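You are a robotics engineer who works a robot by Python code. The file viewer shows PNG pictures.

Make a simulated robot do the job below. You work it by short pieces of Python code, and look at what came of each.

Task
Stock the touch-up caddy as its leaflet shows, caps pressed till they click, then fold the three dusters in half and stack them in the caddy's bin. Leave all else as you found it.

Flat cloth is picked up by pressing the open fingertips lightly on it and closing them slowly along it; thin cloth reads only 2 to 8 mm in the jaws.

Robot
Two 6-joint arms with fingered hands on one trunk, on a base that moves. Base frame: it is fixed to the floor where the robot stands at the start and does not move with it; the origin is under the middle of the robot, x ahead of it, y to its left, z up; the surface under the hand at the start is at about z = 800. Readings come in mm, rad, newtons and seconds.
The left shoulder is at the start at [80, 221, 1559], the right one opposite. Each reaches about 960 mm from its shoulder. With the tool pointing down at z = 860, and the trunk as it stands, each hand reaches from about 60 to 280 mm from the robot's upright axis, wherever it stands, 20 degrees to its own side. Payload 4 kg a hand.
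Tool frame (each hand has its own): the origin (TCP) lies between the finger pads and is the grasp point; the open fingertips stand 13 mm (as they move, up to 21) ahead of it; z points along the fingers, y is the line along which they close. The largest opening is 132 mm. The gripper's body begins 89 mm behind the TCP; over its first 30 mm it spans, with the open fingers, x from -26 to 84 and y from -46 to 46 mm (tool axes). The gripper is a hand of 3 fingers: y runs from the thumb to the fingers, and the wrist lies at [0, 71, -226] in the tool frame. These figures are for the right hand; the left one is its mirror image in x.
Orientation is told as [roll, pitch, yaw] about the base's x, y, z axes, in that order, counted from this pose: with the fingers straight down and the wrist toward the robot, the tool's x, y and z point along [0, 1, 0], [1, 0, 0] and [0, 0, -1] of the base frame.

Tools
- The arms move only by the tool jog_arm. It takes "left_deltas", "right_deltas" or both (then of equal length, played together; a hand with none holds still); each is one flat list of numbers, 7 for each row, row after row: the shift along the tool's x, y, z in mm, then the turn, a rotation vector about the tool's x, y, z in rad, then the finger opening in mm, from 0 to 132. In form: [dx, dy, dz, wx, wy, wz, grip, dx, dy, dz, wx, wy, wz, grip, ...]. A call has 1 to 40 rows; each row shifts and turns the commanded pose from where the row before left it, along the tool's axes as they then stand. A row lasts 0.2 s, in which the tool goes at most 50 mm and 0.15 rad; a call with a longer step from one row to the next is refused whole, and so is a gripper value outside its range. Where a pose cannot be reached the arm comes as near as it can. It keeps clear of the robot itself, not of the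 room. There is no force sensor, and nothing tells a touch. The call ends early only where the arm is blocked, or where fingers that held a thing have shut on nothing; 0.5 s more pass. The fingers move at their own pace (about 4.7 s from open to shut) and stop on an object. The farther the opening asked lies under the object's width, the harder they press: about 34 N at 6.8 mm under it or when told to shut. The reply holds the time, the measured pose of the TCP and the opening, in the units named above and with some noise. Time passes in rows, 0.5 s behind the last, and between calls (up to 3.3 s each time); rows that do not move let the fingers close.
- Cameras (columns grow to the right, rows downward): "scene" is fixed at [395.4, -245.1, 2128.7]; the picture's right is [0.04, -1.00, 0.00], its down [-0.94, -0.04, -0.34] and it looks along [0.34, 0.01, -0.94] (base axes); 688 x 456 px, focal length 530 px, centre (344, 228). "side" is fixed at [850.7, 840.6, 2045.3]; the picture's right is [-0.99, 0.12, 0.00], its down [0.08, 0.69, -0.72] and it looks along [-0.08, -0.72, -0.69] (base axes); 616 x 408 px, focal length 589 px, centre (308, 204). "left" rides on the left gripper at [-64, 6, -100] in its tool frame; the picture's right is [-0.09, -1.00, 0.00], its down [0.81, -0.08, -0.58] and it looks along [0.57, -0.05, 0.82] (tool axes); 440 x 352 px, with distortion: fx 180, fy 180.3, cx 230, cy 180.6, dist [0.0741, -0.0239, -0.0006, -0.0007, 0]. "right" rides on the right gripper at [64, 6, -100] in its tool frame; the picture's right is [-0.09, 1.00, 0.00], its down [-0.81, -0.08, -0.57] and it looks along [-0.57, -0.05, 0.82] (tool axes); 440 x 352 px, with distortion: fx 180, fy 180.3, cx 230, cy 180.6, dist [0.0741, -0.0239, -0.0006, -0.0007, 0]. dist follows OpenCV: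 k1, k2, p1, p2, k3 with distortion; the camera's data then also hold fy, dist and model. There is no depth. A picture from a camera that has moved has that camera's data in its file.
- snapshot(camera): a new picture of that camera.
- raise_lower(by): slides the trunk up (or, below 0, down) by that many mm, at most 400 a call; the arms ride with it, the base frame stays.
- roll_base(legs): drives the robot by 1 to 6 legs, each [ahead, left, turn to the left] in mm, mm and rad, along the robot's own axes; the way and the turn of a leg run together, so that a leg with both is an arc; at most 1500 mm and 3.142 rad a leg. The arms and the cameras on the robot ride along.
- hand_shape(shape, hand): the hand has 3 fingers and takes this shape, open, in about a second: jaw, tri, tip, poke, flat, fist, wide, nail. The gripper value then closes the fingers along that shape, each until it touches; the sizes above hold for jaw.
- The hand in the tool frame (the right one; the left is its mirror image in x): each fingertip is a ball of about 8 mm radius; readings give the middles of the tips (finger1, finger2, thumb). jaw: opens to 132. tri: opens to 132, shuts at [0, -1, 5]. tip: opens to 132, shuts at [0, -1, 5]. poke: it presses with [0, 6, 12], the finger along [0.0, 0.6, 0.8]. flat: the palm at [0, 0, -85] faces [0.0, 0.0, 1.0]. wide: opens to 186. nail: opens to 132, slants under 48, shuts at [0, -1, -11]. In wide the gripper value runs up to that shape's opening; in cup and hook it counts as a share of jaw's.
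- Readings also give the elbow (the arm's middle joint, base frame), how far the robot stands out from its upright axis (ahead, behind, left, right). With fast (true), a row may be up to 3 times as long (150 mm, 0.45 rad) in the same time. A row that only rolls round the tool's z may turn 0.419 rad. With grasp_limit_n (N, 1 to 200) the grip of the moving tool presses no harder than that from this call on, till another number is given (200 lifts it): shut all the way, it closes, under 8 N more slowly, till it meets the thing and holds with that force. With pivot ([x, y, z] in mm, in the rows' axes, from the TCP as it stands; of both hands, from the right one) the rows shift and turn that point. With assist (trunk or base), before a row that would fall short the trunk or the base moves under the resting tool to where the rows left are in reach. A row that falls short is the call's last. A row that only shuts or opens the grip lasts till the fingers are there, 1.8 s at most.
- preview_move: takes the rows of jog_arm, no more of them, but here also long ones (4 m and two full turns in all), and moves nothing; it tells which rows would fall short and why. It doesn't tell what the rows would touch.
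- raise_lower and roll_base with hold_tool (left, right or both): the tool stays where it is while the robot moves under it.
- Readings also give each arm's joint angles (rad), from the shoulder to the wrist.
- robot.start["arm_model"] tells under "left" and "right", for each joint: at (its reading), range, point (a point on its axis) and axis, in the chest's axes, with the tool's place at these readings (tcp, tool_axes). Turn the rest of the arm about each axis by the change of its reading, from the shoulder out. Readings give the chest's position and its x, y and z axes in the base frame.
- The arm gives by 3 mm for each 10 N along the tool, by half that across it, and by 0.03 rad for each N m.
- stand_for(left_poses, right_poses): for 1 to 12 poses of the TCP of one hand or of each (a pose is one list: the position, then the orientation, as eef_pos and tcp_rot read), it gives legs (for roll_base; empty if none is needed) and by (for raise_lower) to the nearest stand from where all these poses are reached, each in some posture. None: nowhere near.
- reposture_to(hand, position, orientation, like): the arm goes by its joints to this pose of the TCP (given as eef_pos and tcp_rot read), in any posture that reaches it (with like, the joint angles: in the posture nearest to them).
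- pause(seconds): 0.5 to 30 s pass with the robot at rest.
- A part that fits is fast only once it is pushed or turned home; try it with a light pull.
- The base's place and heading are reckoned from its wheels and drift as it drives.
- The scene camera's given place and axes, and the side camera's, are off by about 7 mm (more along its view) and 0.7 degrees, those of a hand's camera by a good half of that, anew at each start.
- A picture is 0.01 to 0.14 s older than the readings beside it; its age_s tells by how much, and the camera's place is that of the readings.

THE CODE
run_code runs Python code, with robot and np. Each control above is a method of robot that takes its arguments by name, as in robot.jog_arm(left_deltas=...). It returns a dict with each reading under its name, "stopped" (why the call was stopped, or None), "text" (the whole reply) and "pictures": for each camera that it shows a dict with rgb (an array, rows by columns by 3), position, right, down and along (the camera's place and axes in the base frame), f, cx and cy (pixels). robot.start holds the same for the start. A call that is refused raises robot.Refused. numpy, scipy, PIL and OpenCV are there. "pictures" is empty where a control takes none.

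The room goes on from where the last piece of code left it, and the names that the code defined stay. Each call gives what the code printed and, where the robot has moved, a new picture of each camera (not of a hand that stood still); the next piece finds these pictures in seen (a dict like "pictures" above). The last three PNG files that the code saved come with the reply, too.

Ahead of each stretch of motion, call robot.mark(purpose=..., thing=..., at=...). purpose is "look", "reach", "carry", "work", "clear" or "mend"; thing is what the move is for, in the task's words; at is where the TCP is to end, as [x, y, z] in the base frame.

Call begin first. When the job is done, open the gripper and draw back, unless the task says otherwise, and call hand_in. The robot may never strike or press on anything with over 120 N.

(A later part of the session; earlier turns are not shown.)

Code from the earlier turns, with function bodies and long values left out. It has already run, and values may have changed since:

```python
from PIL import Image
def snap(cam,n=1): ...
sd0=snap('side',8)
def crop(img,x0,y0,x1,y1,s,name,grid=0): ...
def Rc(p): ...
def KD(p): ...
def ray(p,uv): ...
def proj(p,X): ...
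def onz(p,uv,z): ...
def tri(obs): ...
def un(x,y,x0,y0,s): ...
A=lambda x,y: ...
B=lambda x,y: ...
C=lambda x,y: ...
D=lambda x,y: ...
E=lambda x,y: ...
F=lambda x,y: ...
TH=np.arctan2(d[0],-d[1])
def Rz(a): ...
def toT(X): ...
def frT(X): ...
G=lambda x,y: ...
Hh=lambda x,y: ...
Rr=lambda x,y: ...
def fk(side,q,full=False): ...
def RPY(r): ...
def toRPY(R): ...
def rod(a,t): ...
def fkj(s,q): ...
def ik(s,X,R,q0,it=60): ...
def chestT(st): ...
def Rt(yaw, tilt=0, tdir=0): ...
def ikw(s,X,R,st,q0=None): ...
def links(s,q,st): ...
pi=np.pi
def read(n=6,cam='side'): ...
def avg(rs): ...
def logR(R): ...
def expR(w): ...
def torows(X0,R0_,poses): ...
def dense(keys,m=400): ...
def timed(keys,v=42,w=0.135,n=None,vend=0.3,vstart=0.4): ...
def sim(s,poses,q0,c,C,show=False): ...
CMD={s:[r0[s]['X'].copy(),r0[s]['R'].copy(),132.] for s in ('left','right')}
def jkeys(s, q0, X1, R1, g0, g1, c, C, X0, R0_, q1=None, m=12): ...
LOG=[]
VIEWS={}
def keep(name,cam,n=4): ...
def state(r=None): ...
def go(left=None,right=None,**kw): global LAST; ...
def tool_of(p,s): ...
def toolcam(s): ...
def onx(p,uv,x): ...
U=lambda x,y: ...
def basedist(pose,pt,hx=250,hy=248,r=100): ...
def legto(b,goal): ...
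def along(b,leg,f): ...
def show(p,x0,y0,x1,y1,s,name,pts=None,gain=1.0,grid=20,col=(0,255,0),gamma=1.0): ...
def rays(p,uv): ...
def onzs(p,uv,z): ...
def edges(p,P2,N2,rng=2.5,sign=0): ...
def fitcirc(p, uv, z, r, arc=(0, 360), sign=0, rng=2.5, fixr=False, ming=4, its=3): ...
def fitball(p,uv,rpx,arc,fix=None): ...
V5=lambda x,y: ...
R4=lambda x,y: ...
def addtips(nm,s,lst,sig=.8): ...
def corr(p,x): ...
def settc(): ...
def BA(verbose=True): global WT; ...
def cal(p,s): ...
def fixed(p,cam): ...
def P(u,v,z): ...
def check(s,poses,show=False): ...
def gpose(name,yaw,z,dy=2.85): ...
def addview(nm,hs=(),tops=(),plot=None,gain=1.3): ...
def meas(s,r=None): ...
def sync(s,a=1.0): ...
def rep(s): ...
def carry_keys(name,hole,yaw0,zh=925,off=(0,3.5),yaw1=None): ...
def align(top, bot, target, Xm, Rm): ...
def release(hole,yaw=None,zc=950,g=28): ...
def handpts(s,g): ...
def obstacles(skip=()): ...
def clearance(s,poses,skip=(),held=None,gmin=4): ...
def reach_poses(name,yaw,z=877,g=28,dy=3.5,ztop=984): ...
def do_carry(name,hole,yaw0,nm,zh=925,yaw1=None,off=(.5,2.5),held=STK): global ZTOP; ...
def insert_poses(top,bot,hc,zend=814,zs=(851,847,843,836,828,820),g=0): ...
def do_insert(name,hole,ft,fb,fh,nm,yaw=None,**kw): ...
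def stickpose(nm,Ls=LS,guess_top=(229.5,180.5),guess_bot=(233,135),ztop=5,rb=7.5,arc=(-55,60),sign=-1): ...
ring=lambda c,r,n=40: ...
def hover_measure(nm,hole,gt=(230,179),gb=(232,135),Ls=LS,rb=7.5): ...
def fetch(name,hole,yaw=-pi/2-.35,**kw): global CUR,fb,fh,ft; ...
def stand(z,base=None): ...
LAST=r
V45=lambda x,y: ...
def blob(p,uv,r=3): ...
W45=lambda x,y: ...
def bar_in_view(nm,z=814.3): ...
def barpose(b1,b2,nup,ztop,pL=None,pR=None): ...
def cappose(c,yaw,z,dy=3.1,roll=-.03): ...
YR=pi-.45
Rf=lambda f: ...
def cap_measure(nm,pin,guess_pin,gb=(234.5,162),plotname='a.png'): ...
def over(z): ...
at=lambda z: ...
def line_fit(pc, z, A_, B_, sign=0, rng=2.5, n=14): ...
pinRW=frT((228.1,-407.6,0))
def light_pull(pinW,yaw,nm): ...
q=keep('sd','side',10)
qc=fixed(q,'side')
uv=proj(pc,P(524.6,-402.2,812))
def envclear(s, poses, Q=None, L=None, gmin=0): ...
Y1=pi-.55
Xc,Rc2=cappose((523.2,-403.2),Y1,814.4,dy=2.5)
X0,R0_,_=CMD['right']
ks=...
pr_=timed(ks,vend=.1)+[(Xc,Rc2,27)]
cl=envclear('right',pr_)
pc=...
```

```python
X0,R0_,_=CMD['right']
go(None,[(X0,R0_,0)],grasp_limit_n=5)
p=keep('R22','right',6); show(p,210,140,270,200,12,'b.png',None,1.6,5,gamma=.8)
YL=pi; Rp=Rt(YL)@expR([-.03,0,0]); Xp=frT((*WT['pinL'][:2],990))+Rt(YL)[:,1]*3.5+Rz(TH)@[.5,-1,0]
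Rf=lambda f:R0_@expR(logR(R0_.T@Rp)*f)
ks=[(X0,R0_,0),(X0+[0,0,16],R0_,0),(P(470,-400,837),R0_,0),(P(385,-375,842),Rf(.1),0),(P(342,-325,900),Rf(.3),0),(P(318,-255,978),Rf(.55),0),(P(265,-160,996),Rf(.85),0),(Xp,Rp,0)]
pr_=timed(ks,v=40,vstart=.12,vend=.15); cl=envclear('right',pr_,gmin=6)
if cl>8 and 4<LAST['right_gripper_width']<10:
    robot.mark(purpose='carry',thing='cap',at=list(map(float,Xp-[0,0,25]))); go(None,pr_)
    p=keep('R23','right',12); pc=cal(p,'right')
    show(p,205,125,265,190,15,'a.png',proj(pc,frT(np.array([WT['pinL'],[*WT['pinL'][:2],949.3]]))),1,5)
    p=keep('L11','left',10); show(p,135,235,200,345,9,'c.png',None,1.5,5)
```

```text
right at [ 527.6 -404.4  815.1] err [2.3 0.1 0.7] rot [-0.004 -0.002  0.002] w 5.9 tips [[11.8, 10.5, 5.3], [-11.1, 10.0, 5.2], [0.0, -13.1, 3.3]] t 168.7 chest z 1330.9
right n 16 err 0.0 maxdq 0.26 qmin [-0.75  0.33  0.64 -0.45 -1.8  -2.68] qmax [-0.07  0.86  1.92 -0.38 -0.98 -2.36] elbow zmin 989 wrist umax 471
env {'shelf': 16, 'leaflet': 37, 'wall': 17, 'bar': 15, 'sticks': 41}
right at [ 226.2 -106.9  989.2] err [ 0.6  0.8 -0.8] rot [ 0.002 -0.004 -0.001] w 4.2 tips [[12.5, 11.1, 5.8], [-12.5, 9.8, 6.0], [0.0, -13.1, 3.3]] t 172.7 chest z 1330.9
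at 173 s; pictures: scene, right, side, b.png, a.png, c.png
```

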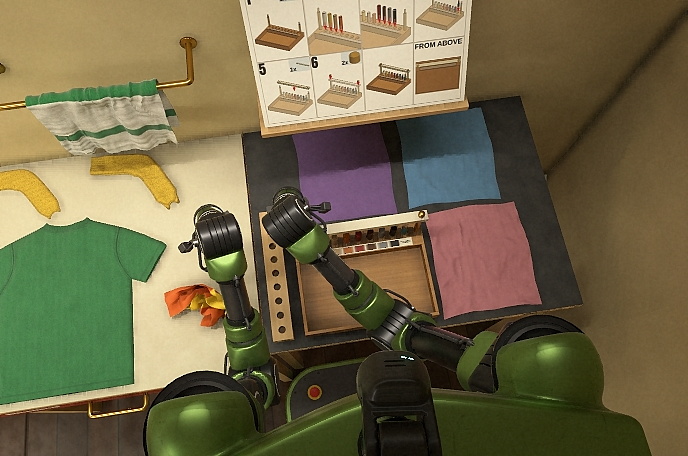

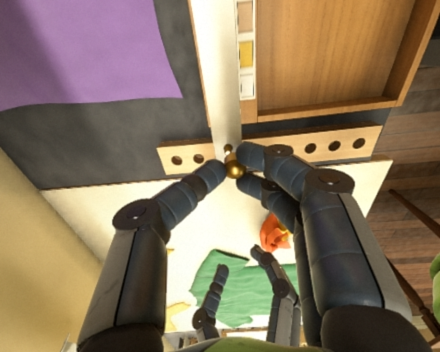

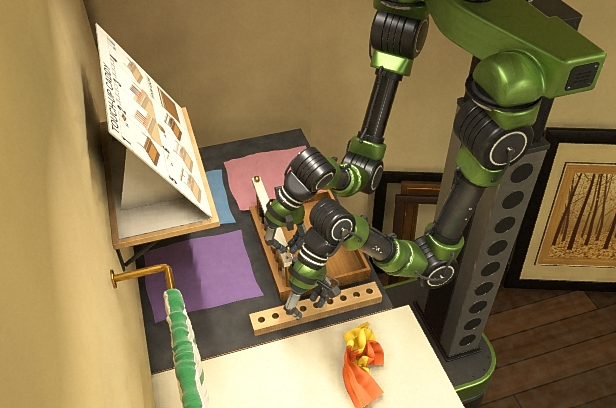

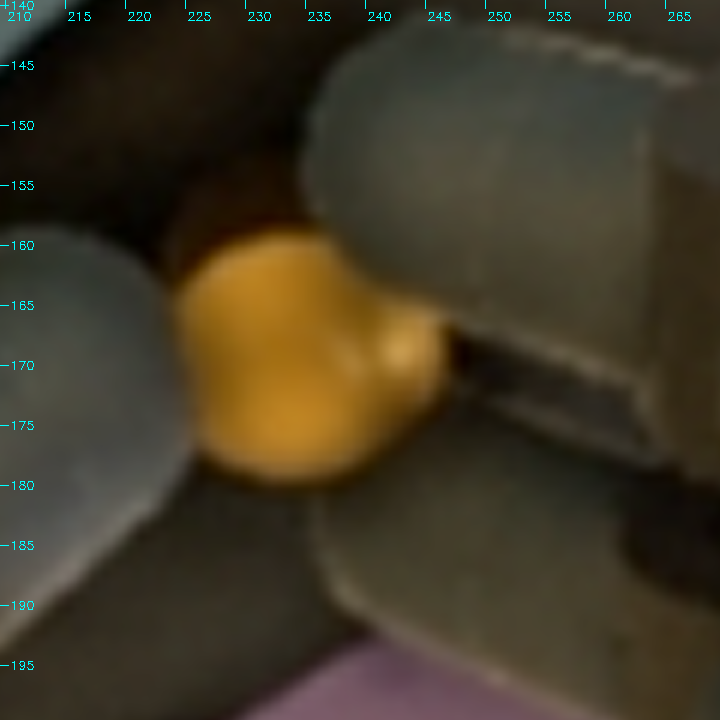

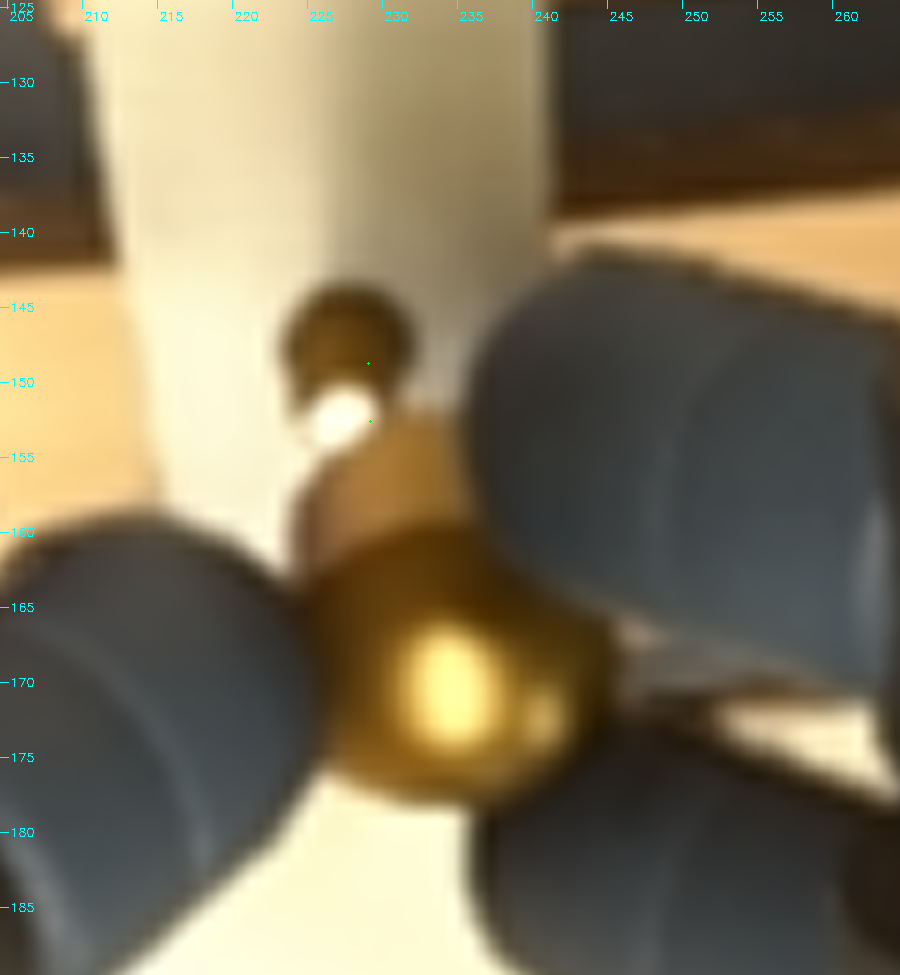

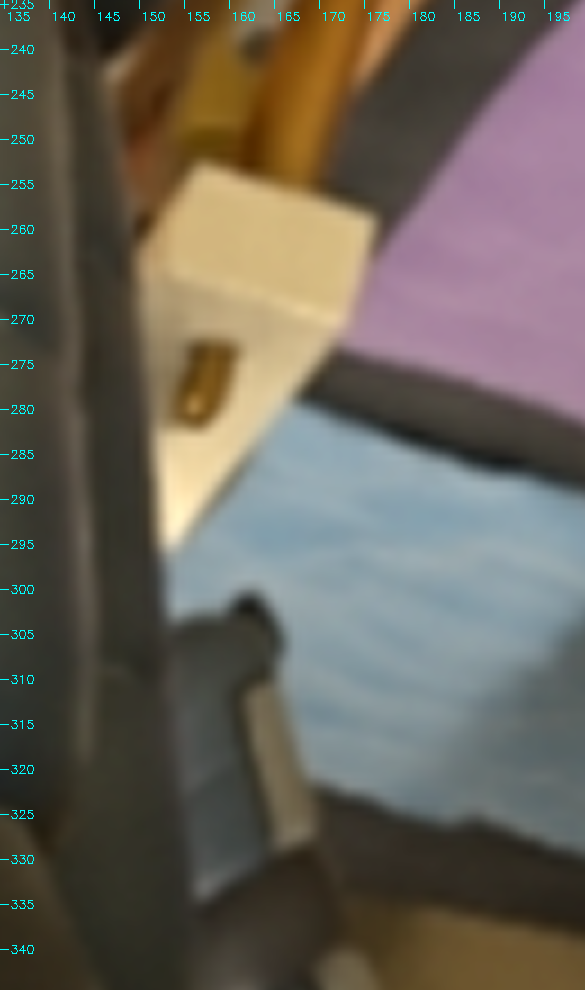

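```python
p=VIEWS['R23']; pc=cal(p,'right'); Xm,Rm=tool_of(p,'right'); d=toT(pc['position'])-toT(Xm); a=np.degrees(np.arctan2(d[1],d[0]))
fh=fitcirc(pc,(227.7,147.7),949.1,3.8,arc=(a-100,a+100),sign=1,rng=1.5); tipL=onz(pc,(227.4,152.2),956.9)
print('hole',toT(fh['c']),fh['r'],Rm.T@(fh['c']-Xm),'tip',toT(tipL),Rm.T@(tipL-Xm))
for zb in (12.8,13.6,14.5):
    fb=fitcirc(pc,(234.3,161.8),Xm[2]-zb,8,arc=(a+2,a+85),fixr=True,rng=1.3,ming=2); print(zb,Rm.T@(fb['c']-Xm),fb['res'],fb['uv'])
ftp=fitcirc(pc,(234.2,168.8),Xm[2]-3.2,8,rng=1.2,fixr=True,ming=2); print('top',Rm.T@(ftp['c']-Xm),ftp['res'],ftp['uv'])
fb=fitcirc(pc,(234.3,161.8),Xm[2]-13.6,8,arc=(a+2,a+85),fixr=True,rng=1.3,ming=2)
show(p,205,125,265,190,15,'a.png',np.vstack([fh['E'],proj(pc,ring(fb['c'],8,30)),proj(pc,ring(ftp['c'],8,30))]),1,5);
```

```text
hole [ 229.582 -107.663  949.1  ] 3.80529707315975 [ 0.814 -4.421 39.997] tip [ 230.01  -107.308  956.9  ] [ 0.442 -4.645 32.189]
12.8 [ 1.744  0.986 12.827] 0.10820320184754767 [234.506 161.786]
13.6 [ 1.348  0.924 13.626] 0.1083275721519749 [234.447 161.736]
14.5 [ 0.914  0.86  14.525] 0.09679113031842274 [234.389 161.666]
top [1.734 0.714 3.216] 0.6765855667365246 [234.331 168.702]
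at 173 s; pictures: a.png
```

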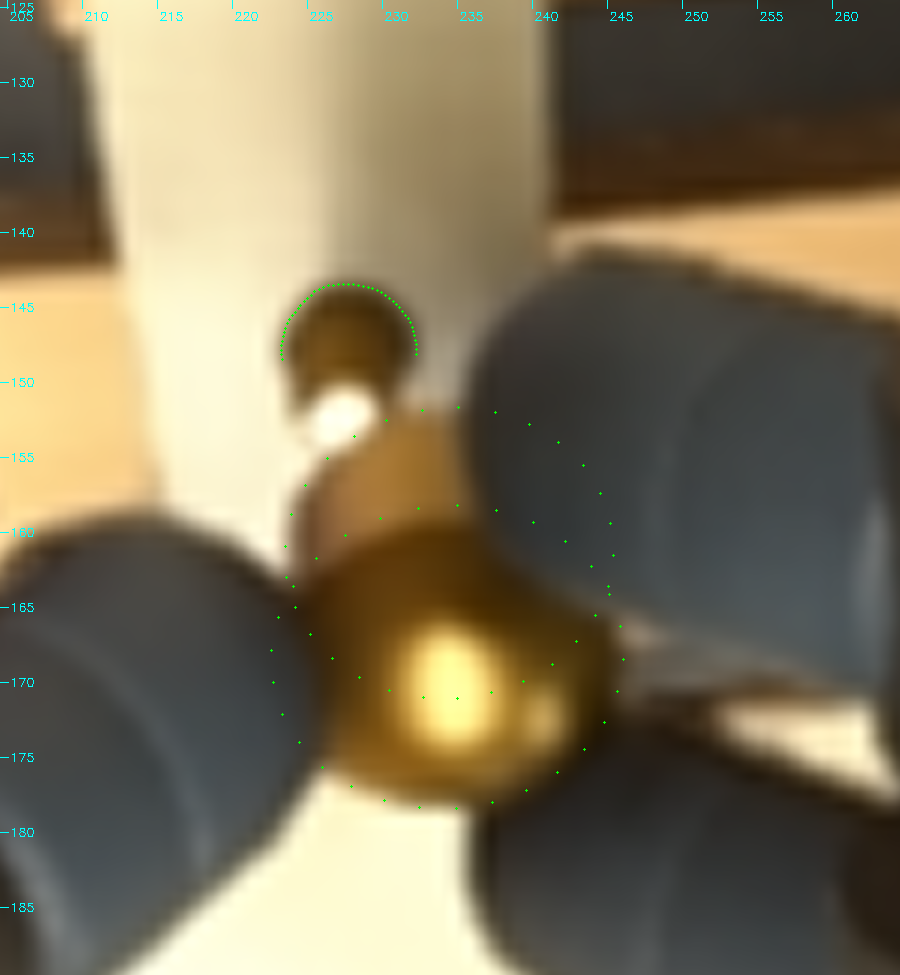

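```python
capT=np.array([.85,.9,14.6]); Xm,Rm=meas('right'); pinW=frT((229.85,-107.5,0)); X0,R0_,_=CMD['right']
go(None,[(over(z),R0_,0) for z in (970,964,960.5,958,956,954,952,950.3)])
p=keep('R24','right',8); show(p,205,125,265,190,12,'a.png',None,1.2,5)
p=keep('L12','left',10); show(p,135,245,200,325,12,'c.png',None,1.5,5);
```

```text
right at [ 231.6 -106.5  965.7] err [1.1 0.9 0. ] rot [ 0.002 -0.004 -0.001] w 4.2 tips [[12.5, 11.1, 5.8], [-12.5, 9.8, 6.0], [0.0, -13.1, 3.3]] t 174.7 chest z 1331.0
at 175 s; pictures: scene, right, side, a.png, c.png
```

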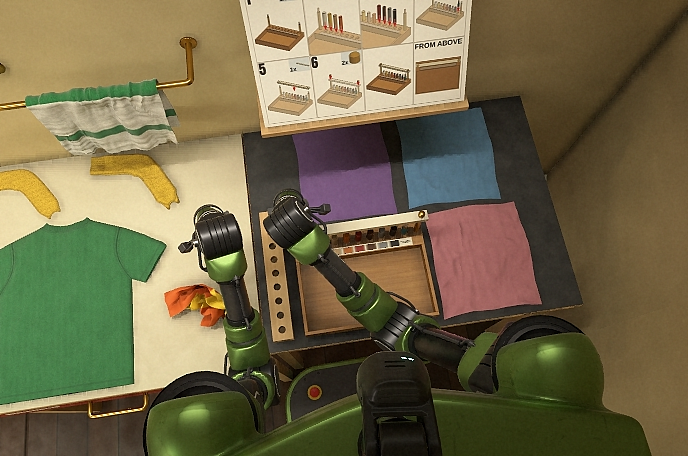

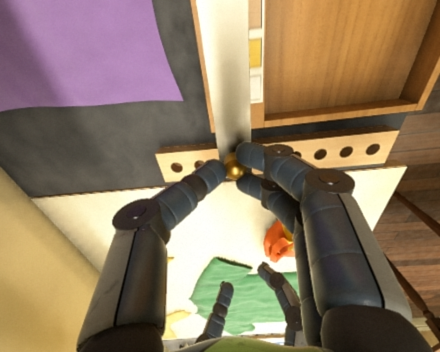

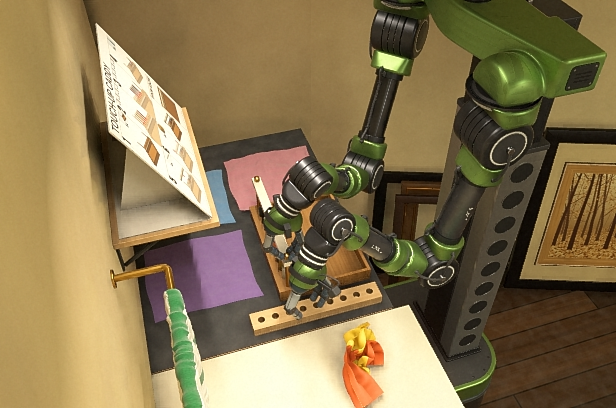

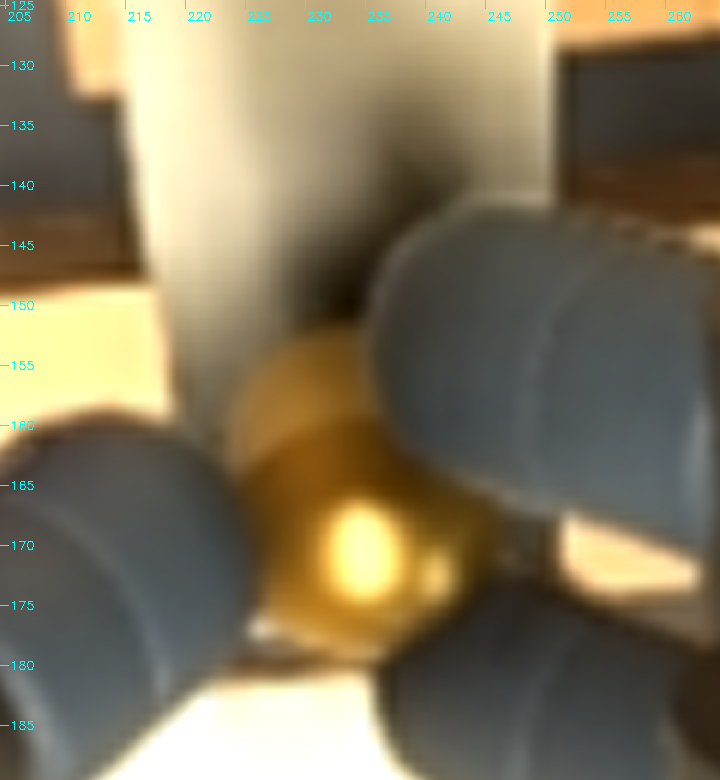

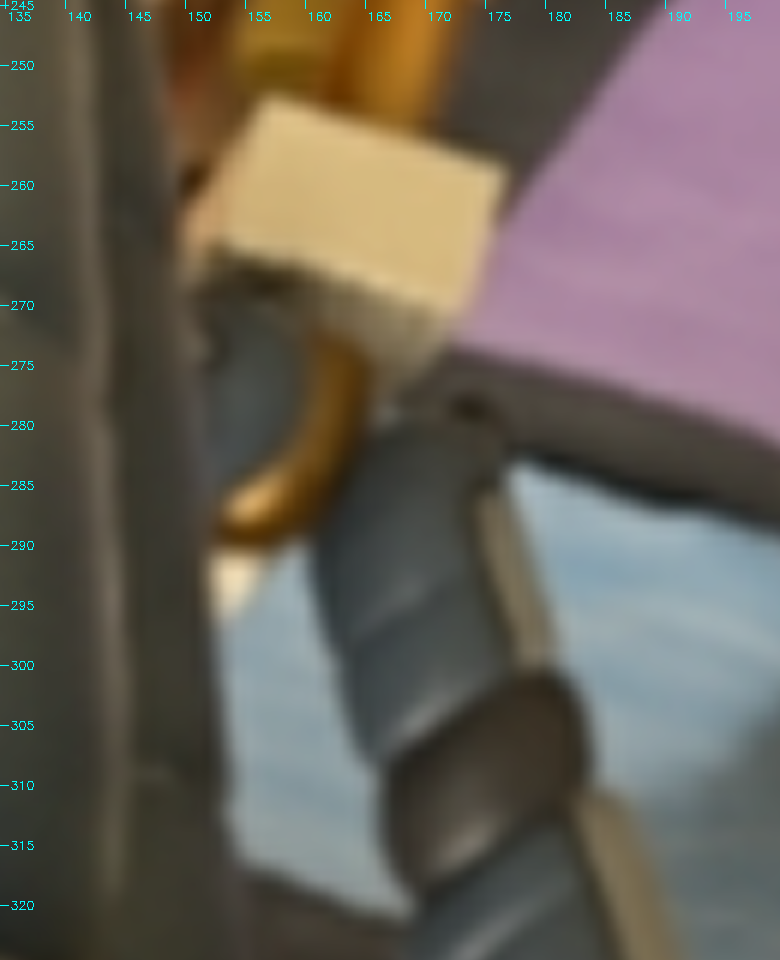

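```python
X0,R0_,_=CMD['right']; Xm,Rm=meas('right'); Rq=R0_@expR([.03,0,0])
capW=Xm+Rm@np.array([.6,.5,3]); Xq=np.r_[(capW+(X0-Xm)-Rq[:,1]*2.5)[:2],0]
at=lambda z:Xq+[0,0,z]+Rz(TH)@np.array([-.3*max(0,974-z),0,0])
robot.mark(purpose='work',thing='cap',at=list(map(float,at(974)-[0,0,2])))
go(None,[(X0+[0,0,.5],R0_,20),(X0+[0,0,7],Rq,20),(at(981),Rq,20),(at(981),Rq,0)]+[(at(z),Rq,0) for z in (977.5,974,971,968,965,962,959.5)],grasp_limit_n=20)
p=keep('L13','left',10)
ims=[show(VIEWS[k],140,255,190,305,13,'a.png',None,1.5,5) for k in ('L12','L13')]; Image.fromarray(np.hstack(ims)).save('a.png')
print(LAST['chest axes'][2],LOG[-2]['chest axes'][2])
```

```text
right at [ 233.9 -106.9  970.7] err [ 5.8  1.1 11.2] rot [ 0.004 -0.014 -0.001] w 0.0 tips [[12.0, -0.9, 2.9], [-12.4, -1.3, 1.7], [-0.7, -3.0, 0.9]] t 179.4 chest z 1331.2
[0.0014, 0.0007, 1.0] [0.0016, 0.0012, 1.0]
at 179 s; pictures: scene, right, side, a.png
```

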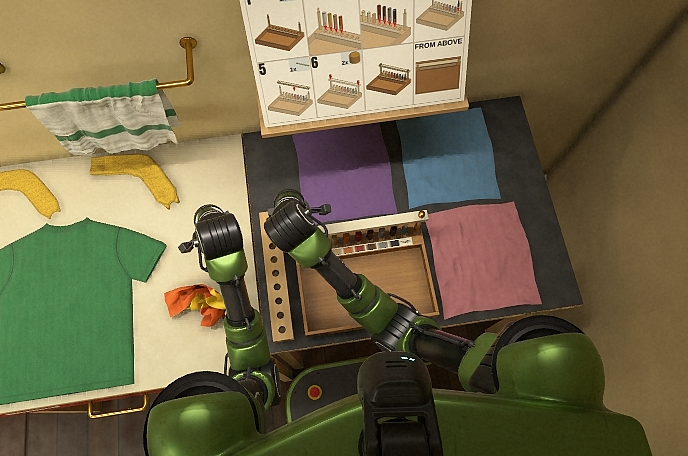

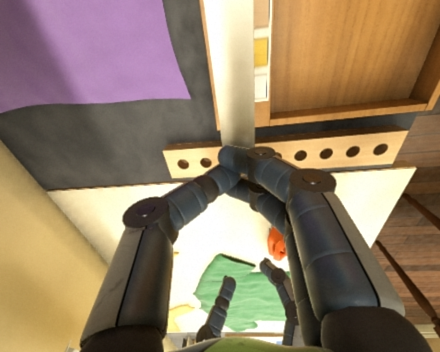

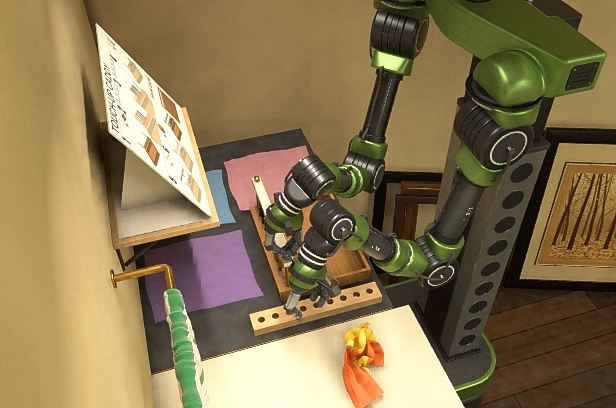

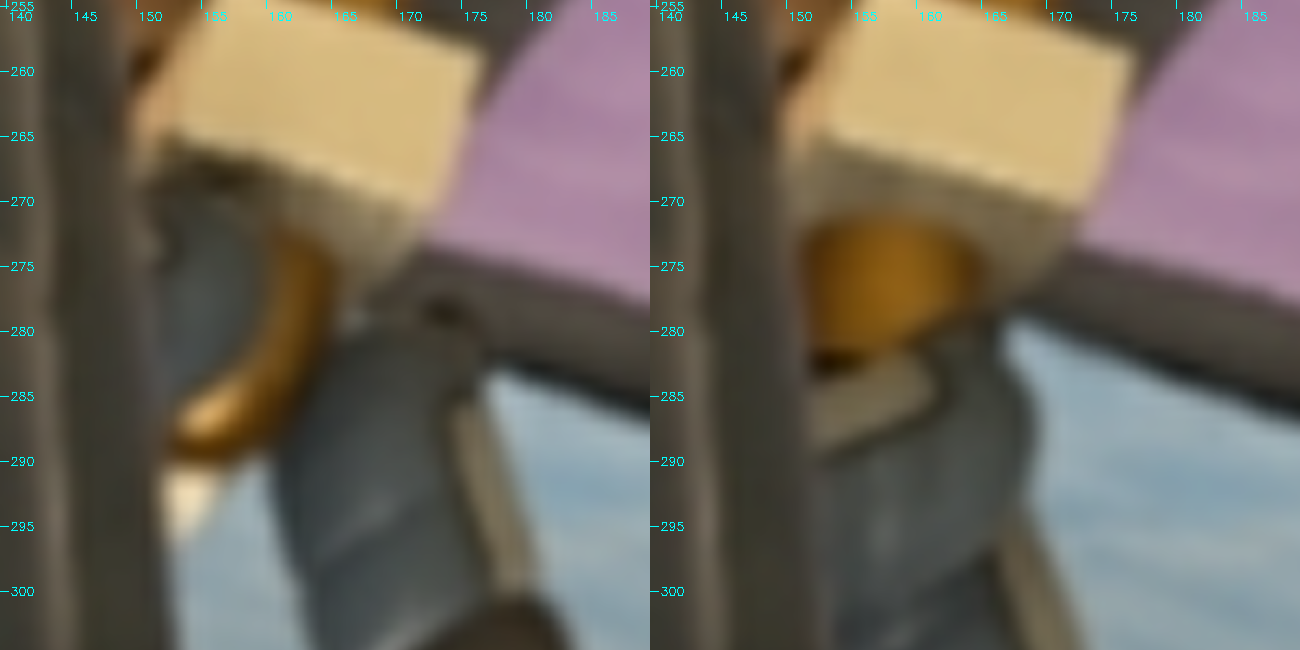

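```python
def capgap(nm):
    pc=cal(VIEWS[nm],'left'); u0,v0=WT['pinL'][:2]
    Q,E1=line_fit(pc,949.3,(u0-8,v0+15,0),(u0+10,v0+15,0),rng=2); ve=np.median(Q[:,1])
    d=toT(pc['position'])-WT['pinL']; a=np.degrees(np.arctan2(d[1],d[0])); out=[]
    ang=np.radians(np.linspace(a-45,a+45,12))+TH; Pw=frT((u0,ve-15,949.3))+8*np.c_[np.cos(ang),np.sin(ang),0*ang]; P2=proj(pc,Pw); up=proj(pc,Pw+[0,0,1])-P2; s=np.linalg.norm(up,axis=1)
    Eo,g=edges(pc,P2+up*1.2,up/s[:,None],2.5); gap=((Eo-P2)*up).sum(1)/s**2
    print(nm,'bar end v %.2f'%ve,'gap',gap.round(1),'median %.2f'%np.median(gap[g>3]))
    return show(pc,140,255,190,305,13,'a.png',np.vstack([E1,P2,proj(pc,ring(frT((u0,ve-15,960.8)),8,20))]),1.5,5)
capgap('L13');
```

```text
L13 bar end v -93.75 gap [0.5 0.5 0.4 0.4 0.5 0.5 0.6 0.8 0.8 0.7 0.5 0.6] median 0.53
at 179 s; pictures: a.png
```

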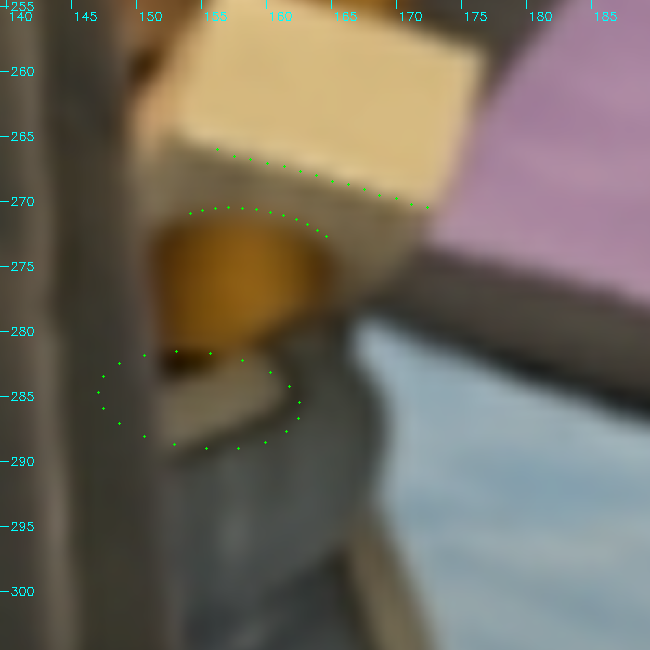

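```python
X0,R0_,_=CMD['right']; d=Rz(TH)@np.array([-1.5,0,-5])
go(None,[(X0+d*f,R0_,0) for f in (.35,.7,1)])
keep('L14','left',10); i1=capgap('L14')
go(None,[(at(963),Rq,0),(at(974),Rq,0),(at(981),Rq,0),(at(984),Rq,26),(at(984),Rq,26)])
keep('L15','left',10); i2=capgap('L15'); Image.fromarray(np.hstack([i1,i2])).save('a.png')
p=keep('R25','right',10); show(p,205,125,265,190,12,'b.png',None,1,5);
```

```text
right at [ 233.6 -106.8  969.7] err [ 7.   1.2 15.2] rot [ 0.005 -0.017 -0.002] w 0.0 tips [[11.9, -2.1, 1.5], [-12.4, -1.3, 1.7], [-0.9, -4.3, 0.8]] t 180.3 chest z 1331.2
L14 bar end v -93.51 gap [-0.3 -0.3 -0.2 -0.1 -0.2 -0.2 -0.3 -0.4 -0.4 -0.4 -0.1 -0. ] median -0.24
right at [ 233.3 -107.   983.8] err [ 0.9  1.  -0.2] rot [-0.003  0.002 -0.001] w 25.0 tips [[12.0, 21.5, 4.6], [-11.8, 20.0, 4.9], [-0.3, -21.7, 4.2]] t 181.8 chest z 1330.9
L15 bar end v -93.97 gap [-0.5 -0.5 -0.4 -0.5 -0.4 -0.2 -0.3 -0.5 -0.5 -0.3 -0.1 -0. ] median -0.41
at 182 s; pictures: scene, right, side, a.png, b.png
```

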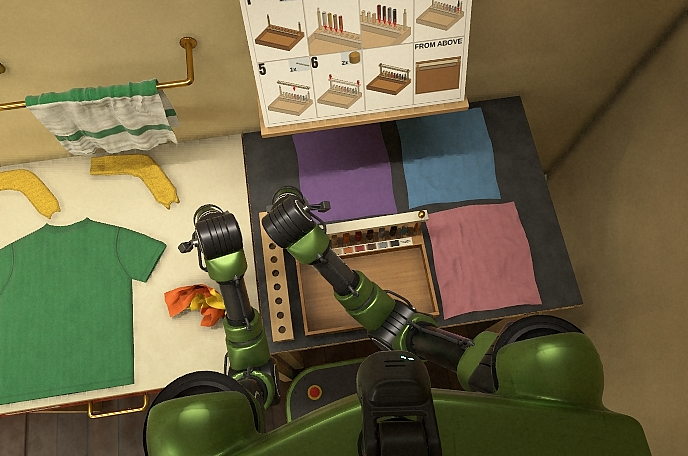

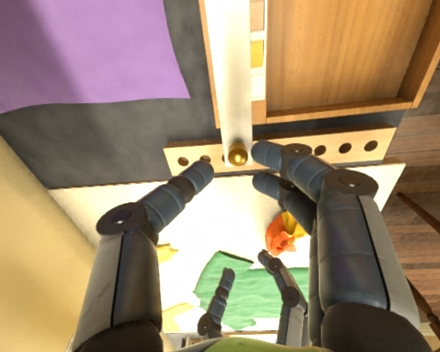

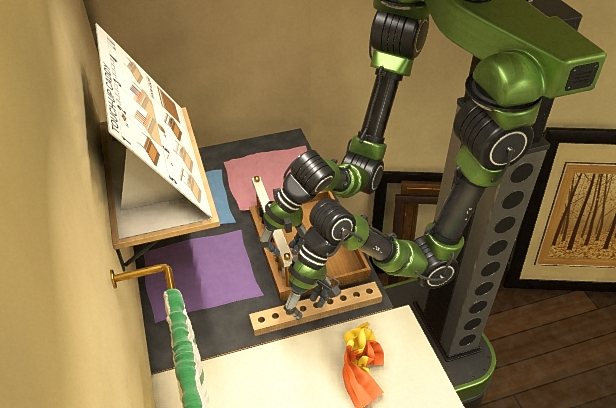

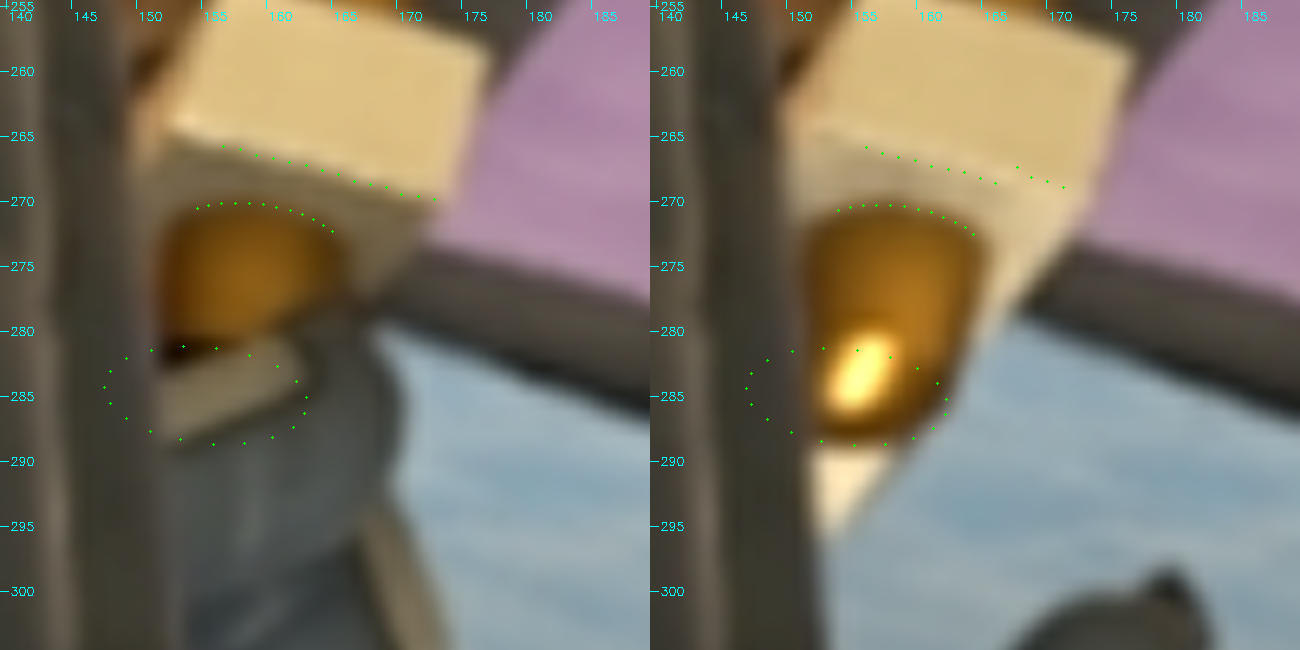

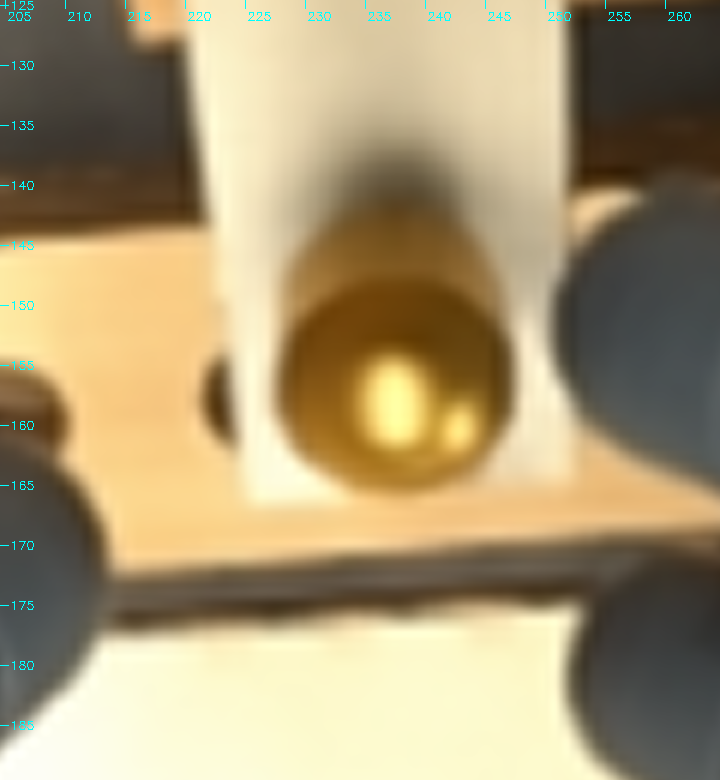

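```python
pc=cal(VIEWS['R25'],'right'); zb=949.3; pu,pv=229.8,-107.5
Q1,E1=line_fit(pc,zb,(pu+11,pv+15,0),(pu+7.5,pv+15,0),rng=2,n=6); Q3,E3=line_fit(pc,zb,(pu-11,pv+15,0),(pu-8,pv+15,0),rng=2,n=6); print(Q1[:,1].round(2),Q3[:,1].round(2))
Xm,Rm=meas('right'); d=toT(pc['position'])-toT(Xm); a=np.degrees(np.arctan2(d[1],d[0]))
f=fitcirc(pc,(237,150.6),zb,8,arc=(a-85,a+85),rng=1.5,fixr=True,ming=2); f2=fitcirc(pc,(237.5,156.6),zb+10,8,rng=1.5); print('left foot',toT(f['c']),f['res'],'top',toT(f2['c']),f2['r'],f2['res'],'cam',toT(pc['position']))
show(pc,205,125,265,190,12,'a.png',np.vstack([E1,E3,f['E'],f2['E']]),1,5)
# fixed cameras: caps against the bare pins' places
keep('sd','side',16); keep('sc','scene',16); qc=fixed(VIEWS['sd'],'side'); ims=[]
for k in 'LR':
    c=WT['pin'+k]; uv=proj(qc,frT(c)); x,y=int(uv[0]),int(uv[1])
    pts_=np.vstack([proj(qc,ring(frT((*c[:2],z)),8,14)) for z in (949.3,961.2)])
    ims.append(show(qc,x-8,y-8,x+9,y+10,36,'b.png',pts_,1,5))
Image.fromarray(np.hstack(ims)).save('b.png')
```

```text
[-92.92 -92.91 -92.86 -92.83 -92.8  -92.76] [-92.83 -92.89 -92.92 -93.   -93.02 -92.85]
left foot [ 230.082 -107.035  949.3  ] 0.2105915966443147 top [ 230.051 -106.503  959.3  ] 7.923676348390999 0.09569596987252338 cam [ 229.193 -172.018 1086.167]
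at 182 s; pictures: a.png, b.png
```

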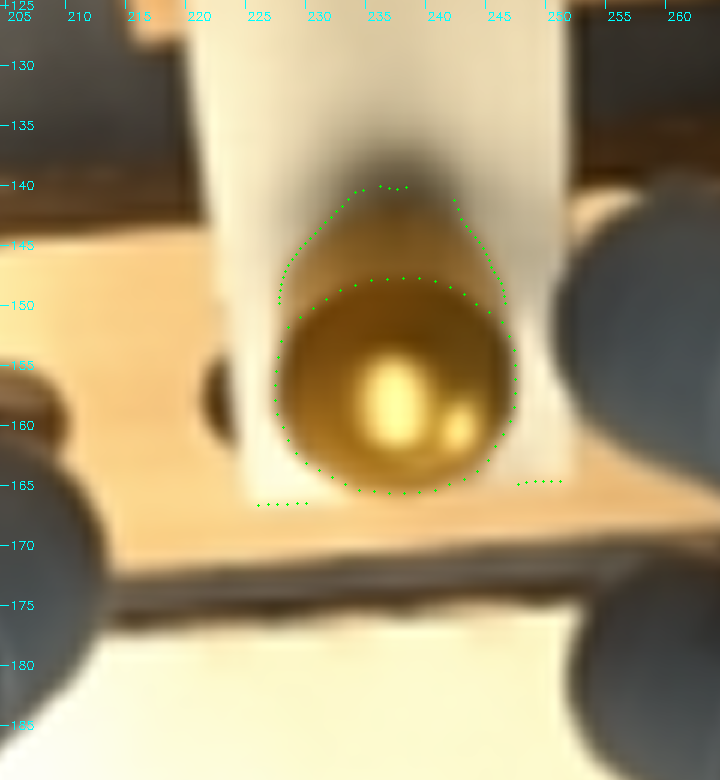

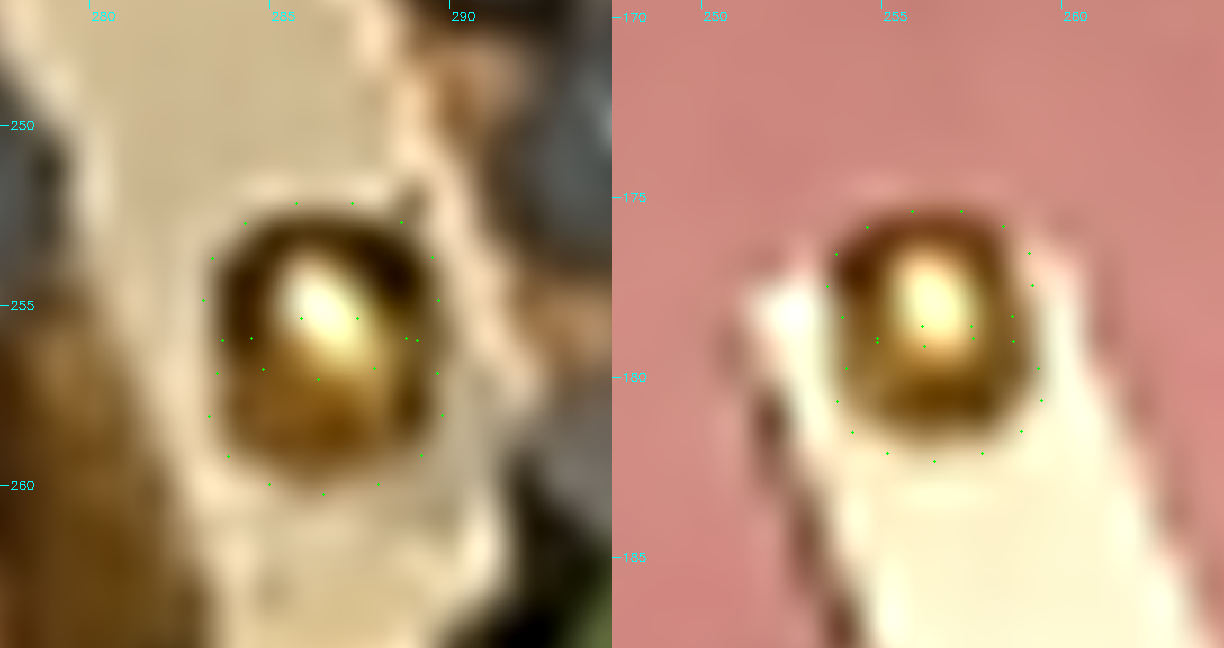

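```python
p=keep('scN','scene',4); show(p,0,0,688,456,2,'a.png',grid=50)
p=keep('sdN','side',4); show(p,0,0,616,408,2,'b.png',grid=50)
show(VIEWS['sc0'],0,0,688,456,2,'c.png',grid=50)
print(LAST['text'])
```

```text
time: 181.8
left_eef_pos: [749.6, 51.2, 961.8]
left_tcp_rot: [0.0, -0.002, -2.503]
left_gripper_width: 38.5
left_shape: jaw
left_fingertips: [[-12.3, 28.6, 5.9], [12.0, 28.3, 6.5], [-0.5, -28.5, 4.2]]
left_joint angles: [0.01, 0.11, 0.0, 2.29, -0.278, -1.742, -2.85]
left_elbow: [437.0, -45.0, 962.0]
right_eef_pos: [785.5, -108.3, 983.8]
right_tcp_rot: [0.003, -0.002, -2.95]
right_gripper_width: 25.0
right_shape: jaw
right_fingertips: [[12.0, 21.5, 4.6], [-11.8, 20.0, 4.9], [-0.3, -21.7, 4.2]]
right_joint angles: [-0.75, 0.412, 0.0, 1.92, -0.466, -1.761, -2.615]
right_elbow: [554.0, -345.0, 1002.0]
right joints allow a turn about the tool's z of: [0.524, -0.349]
trunk travel left (down, up): [-583.0, 257.0]
robot x, y, heading: [323.5, -290.5, 0.196]
stands out: [550.0, 290.0, 340.0, 320.0]
chest position: [327.3, -292.1, 1330.9]
chest axes: [[0.9809, 0.1945, -0.0021], [-0.1945, 0.9809, -0.0008], [0.0019, 0.0012, 1.0]]
at 182 s; pictures: a.png, b.png, c.png
```

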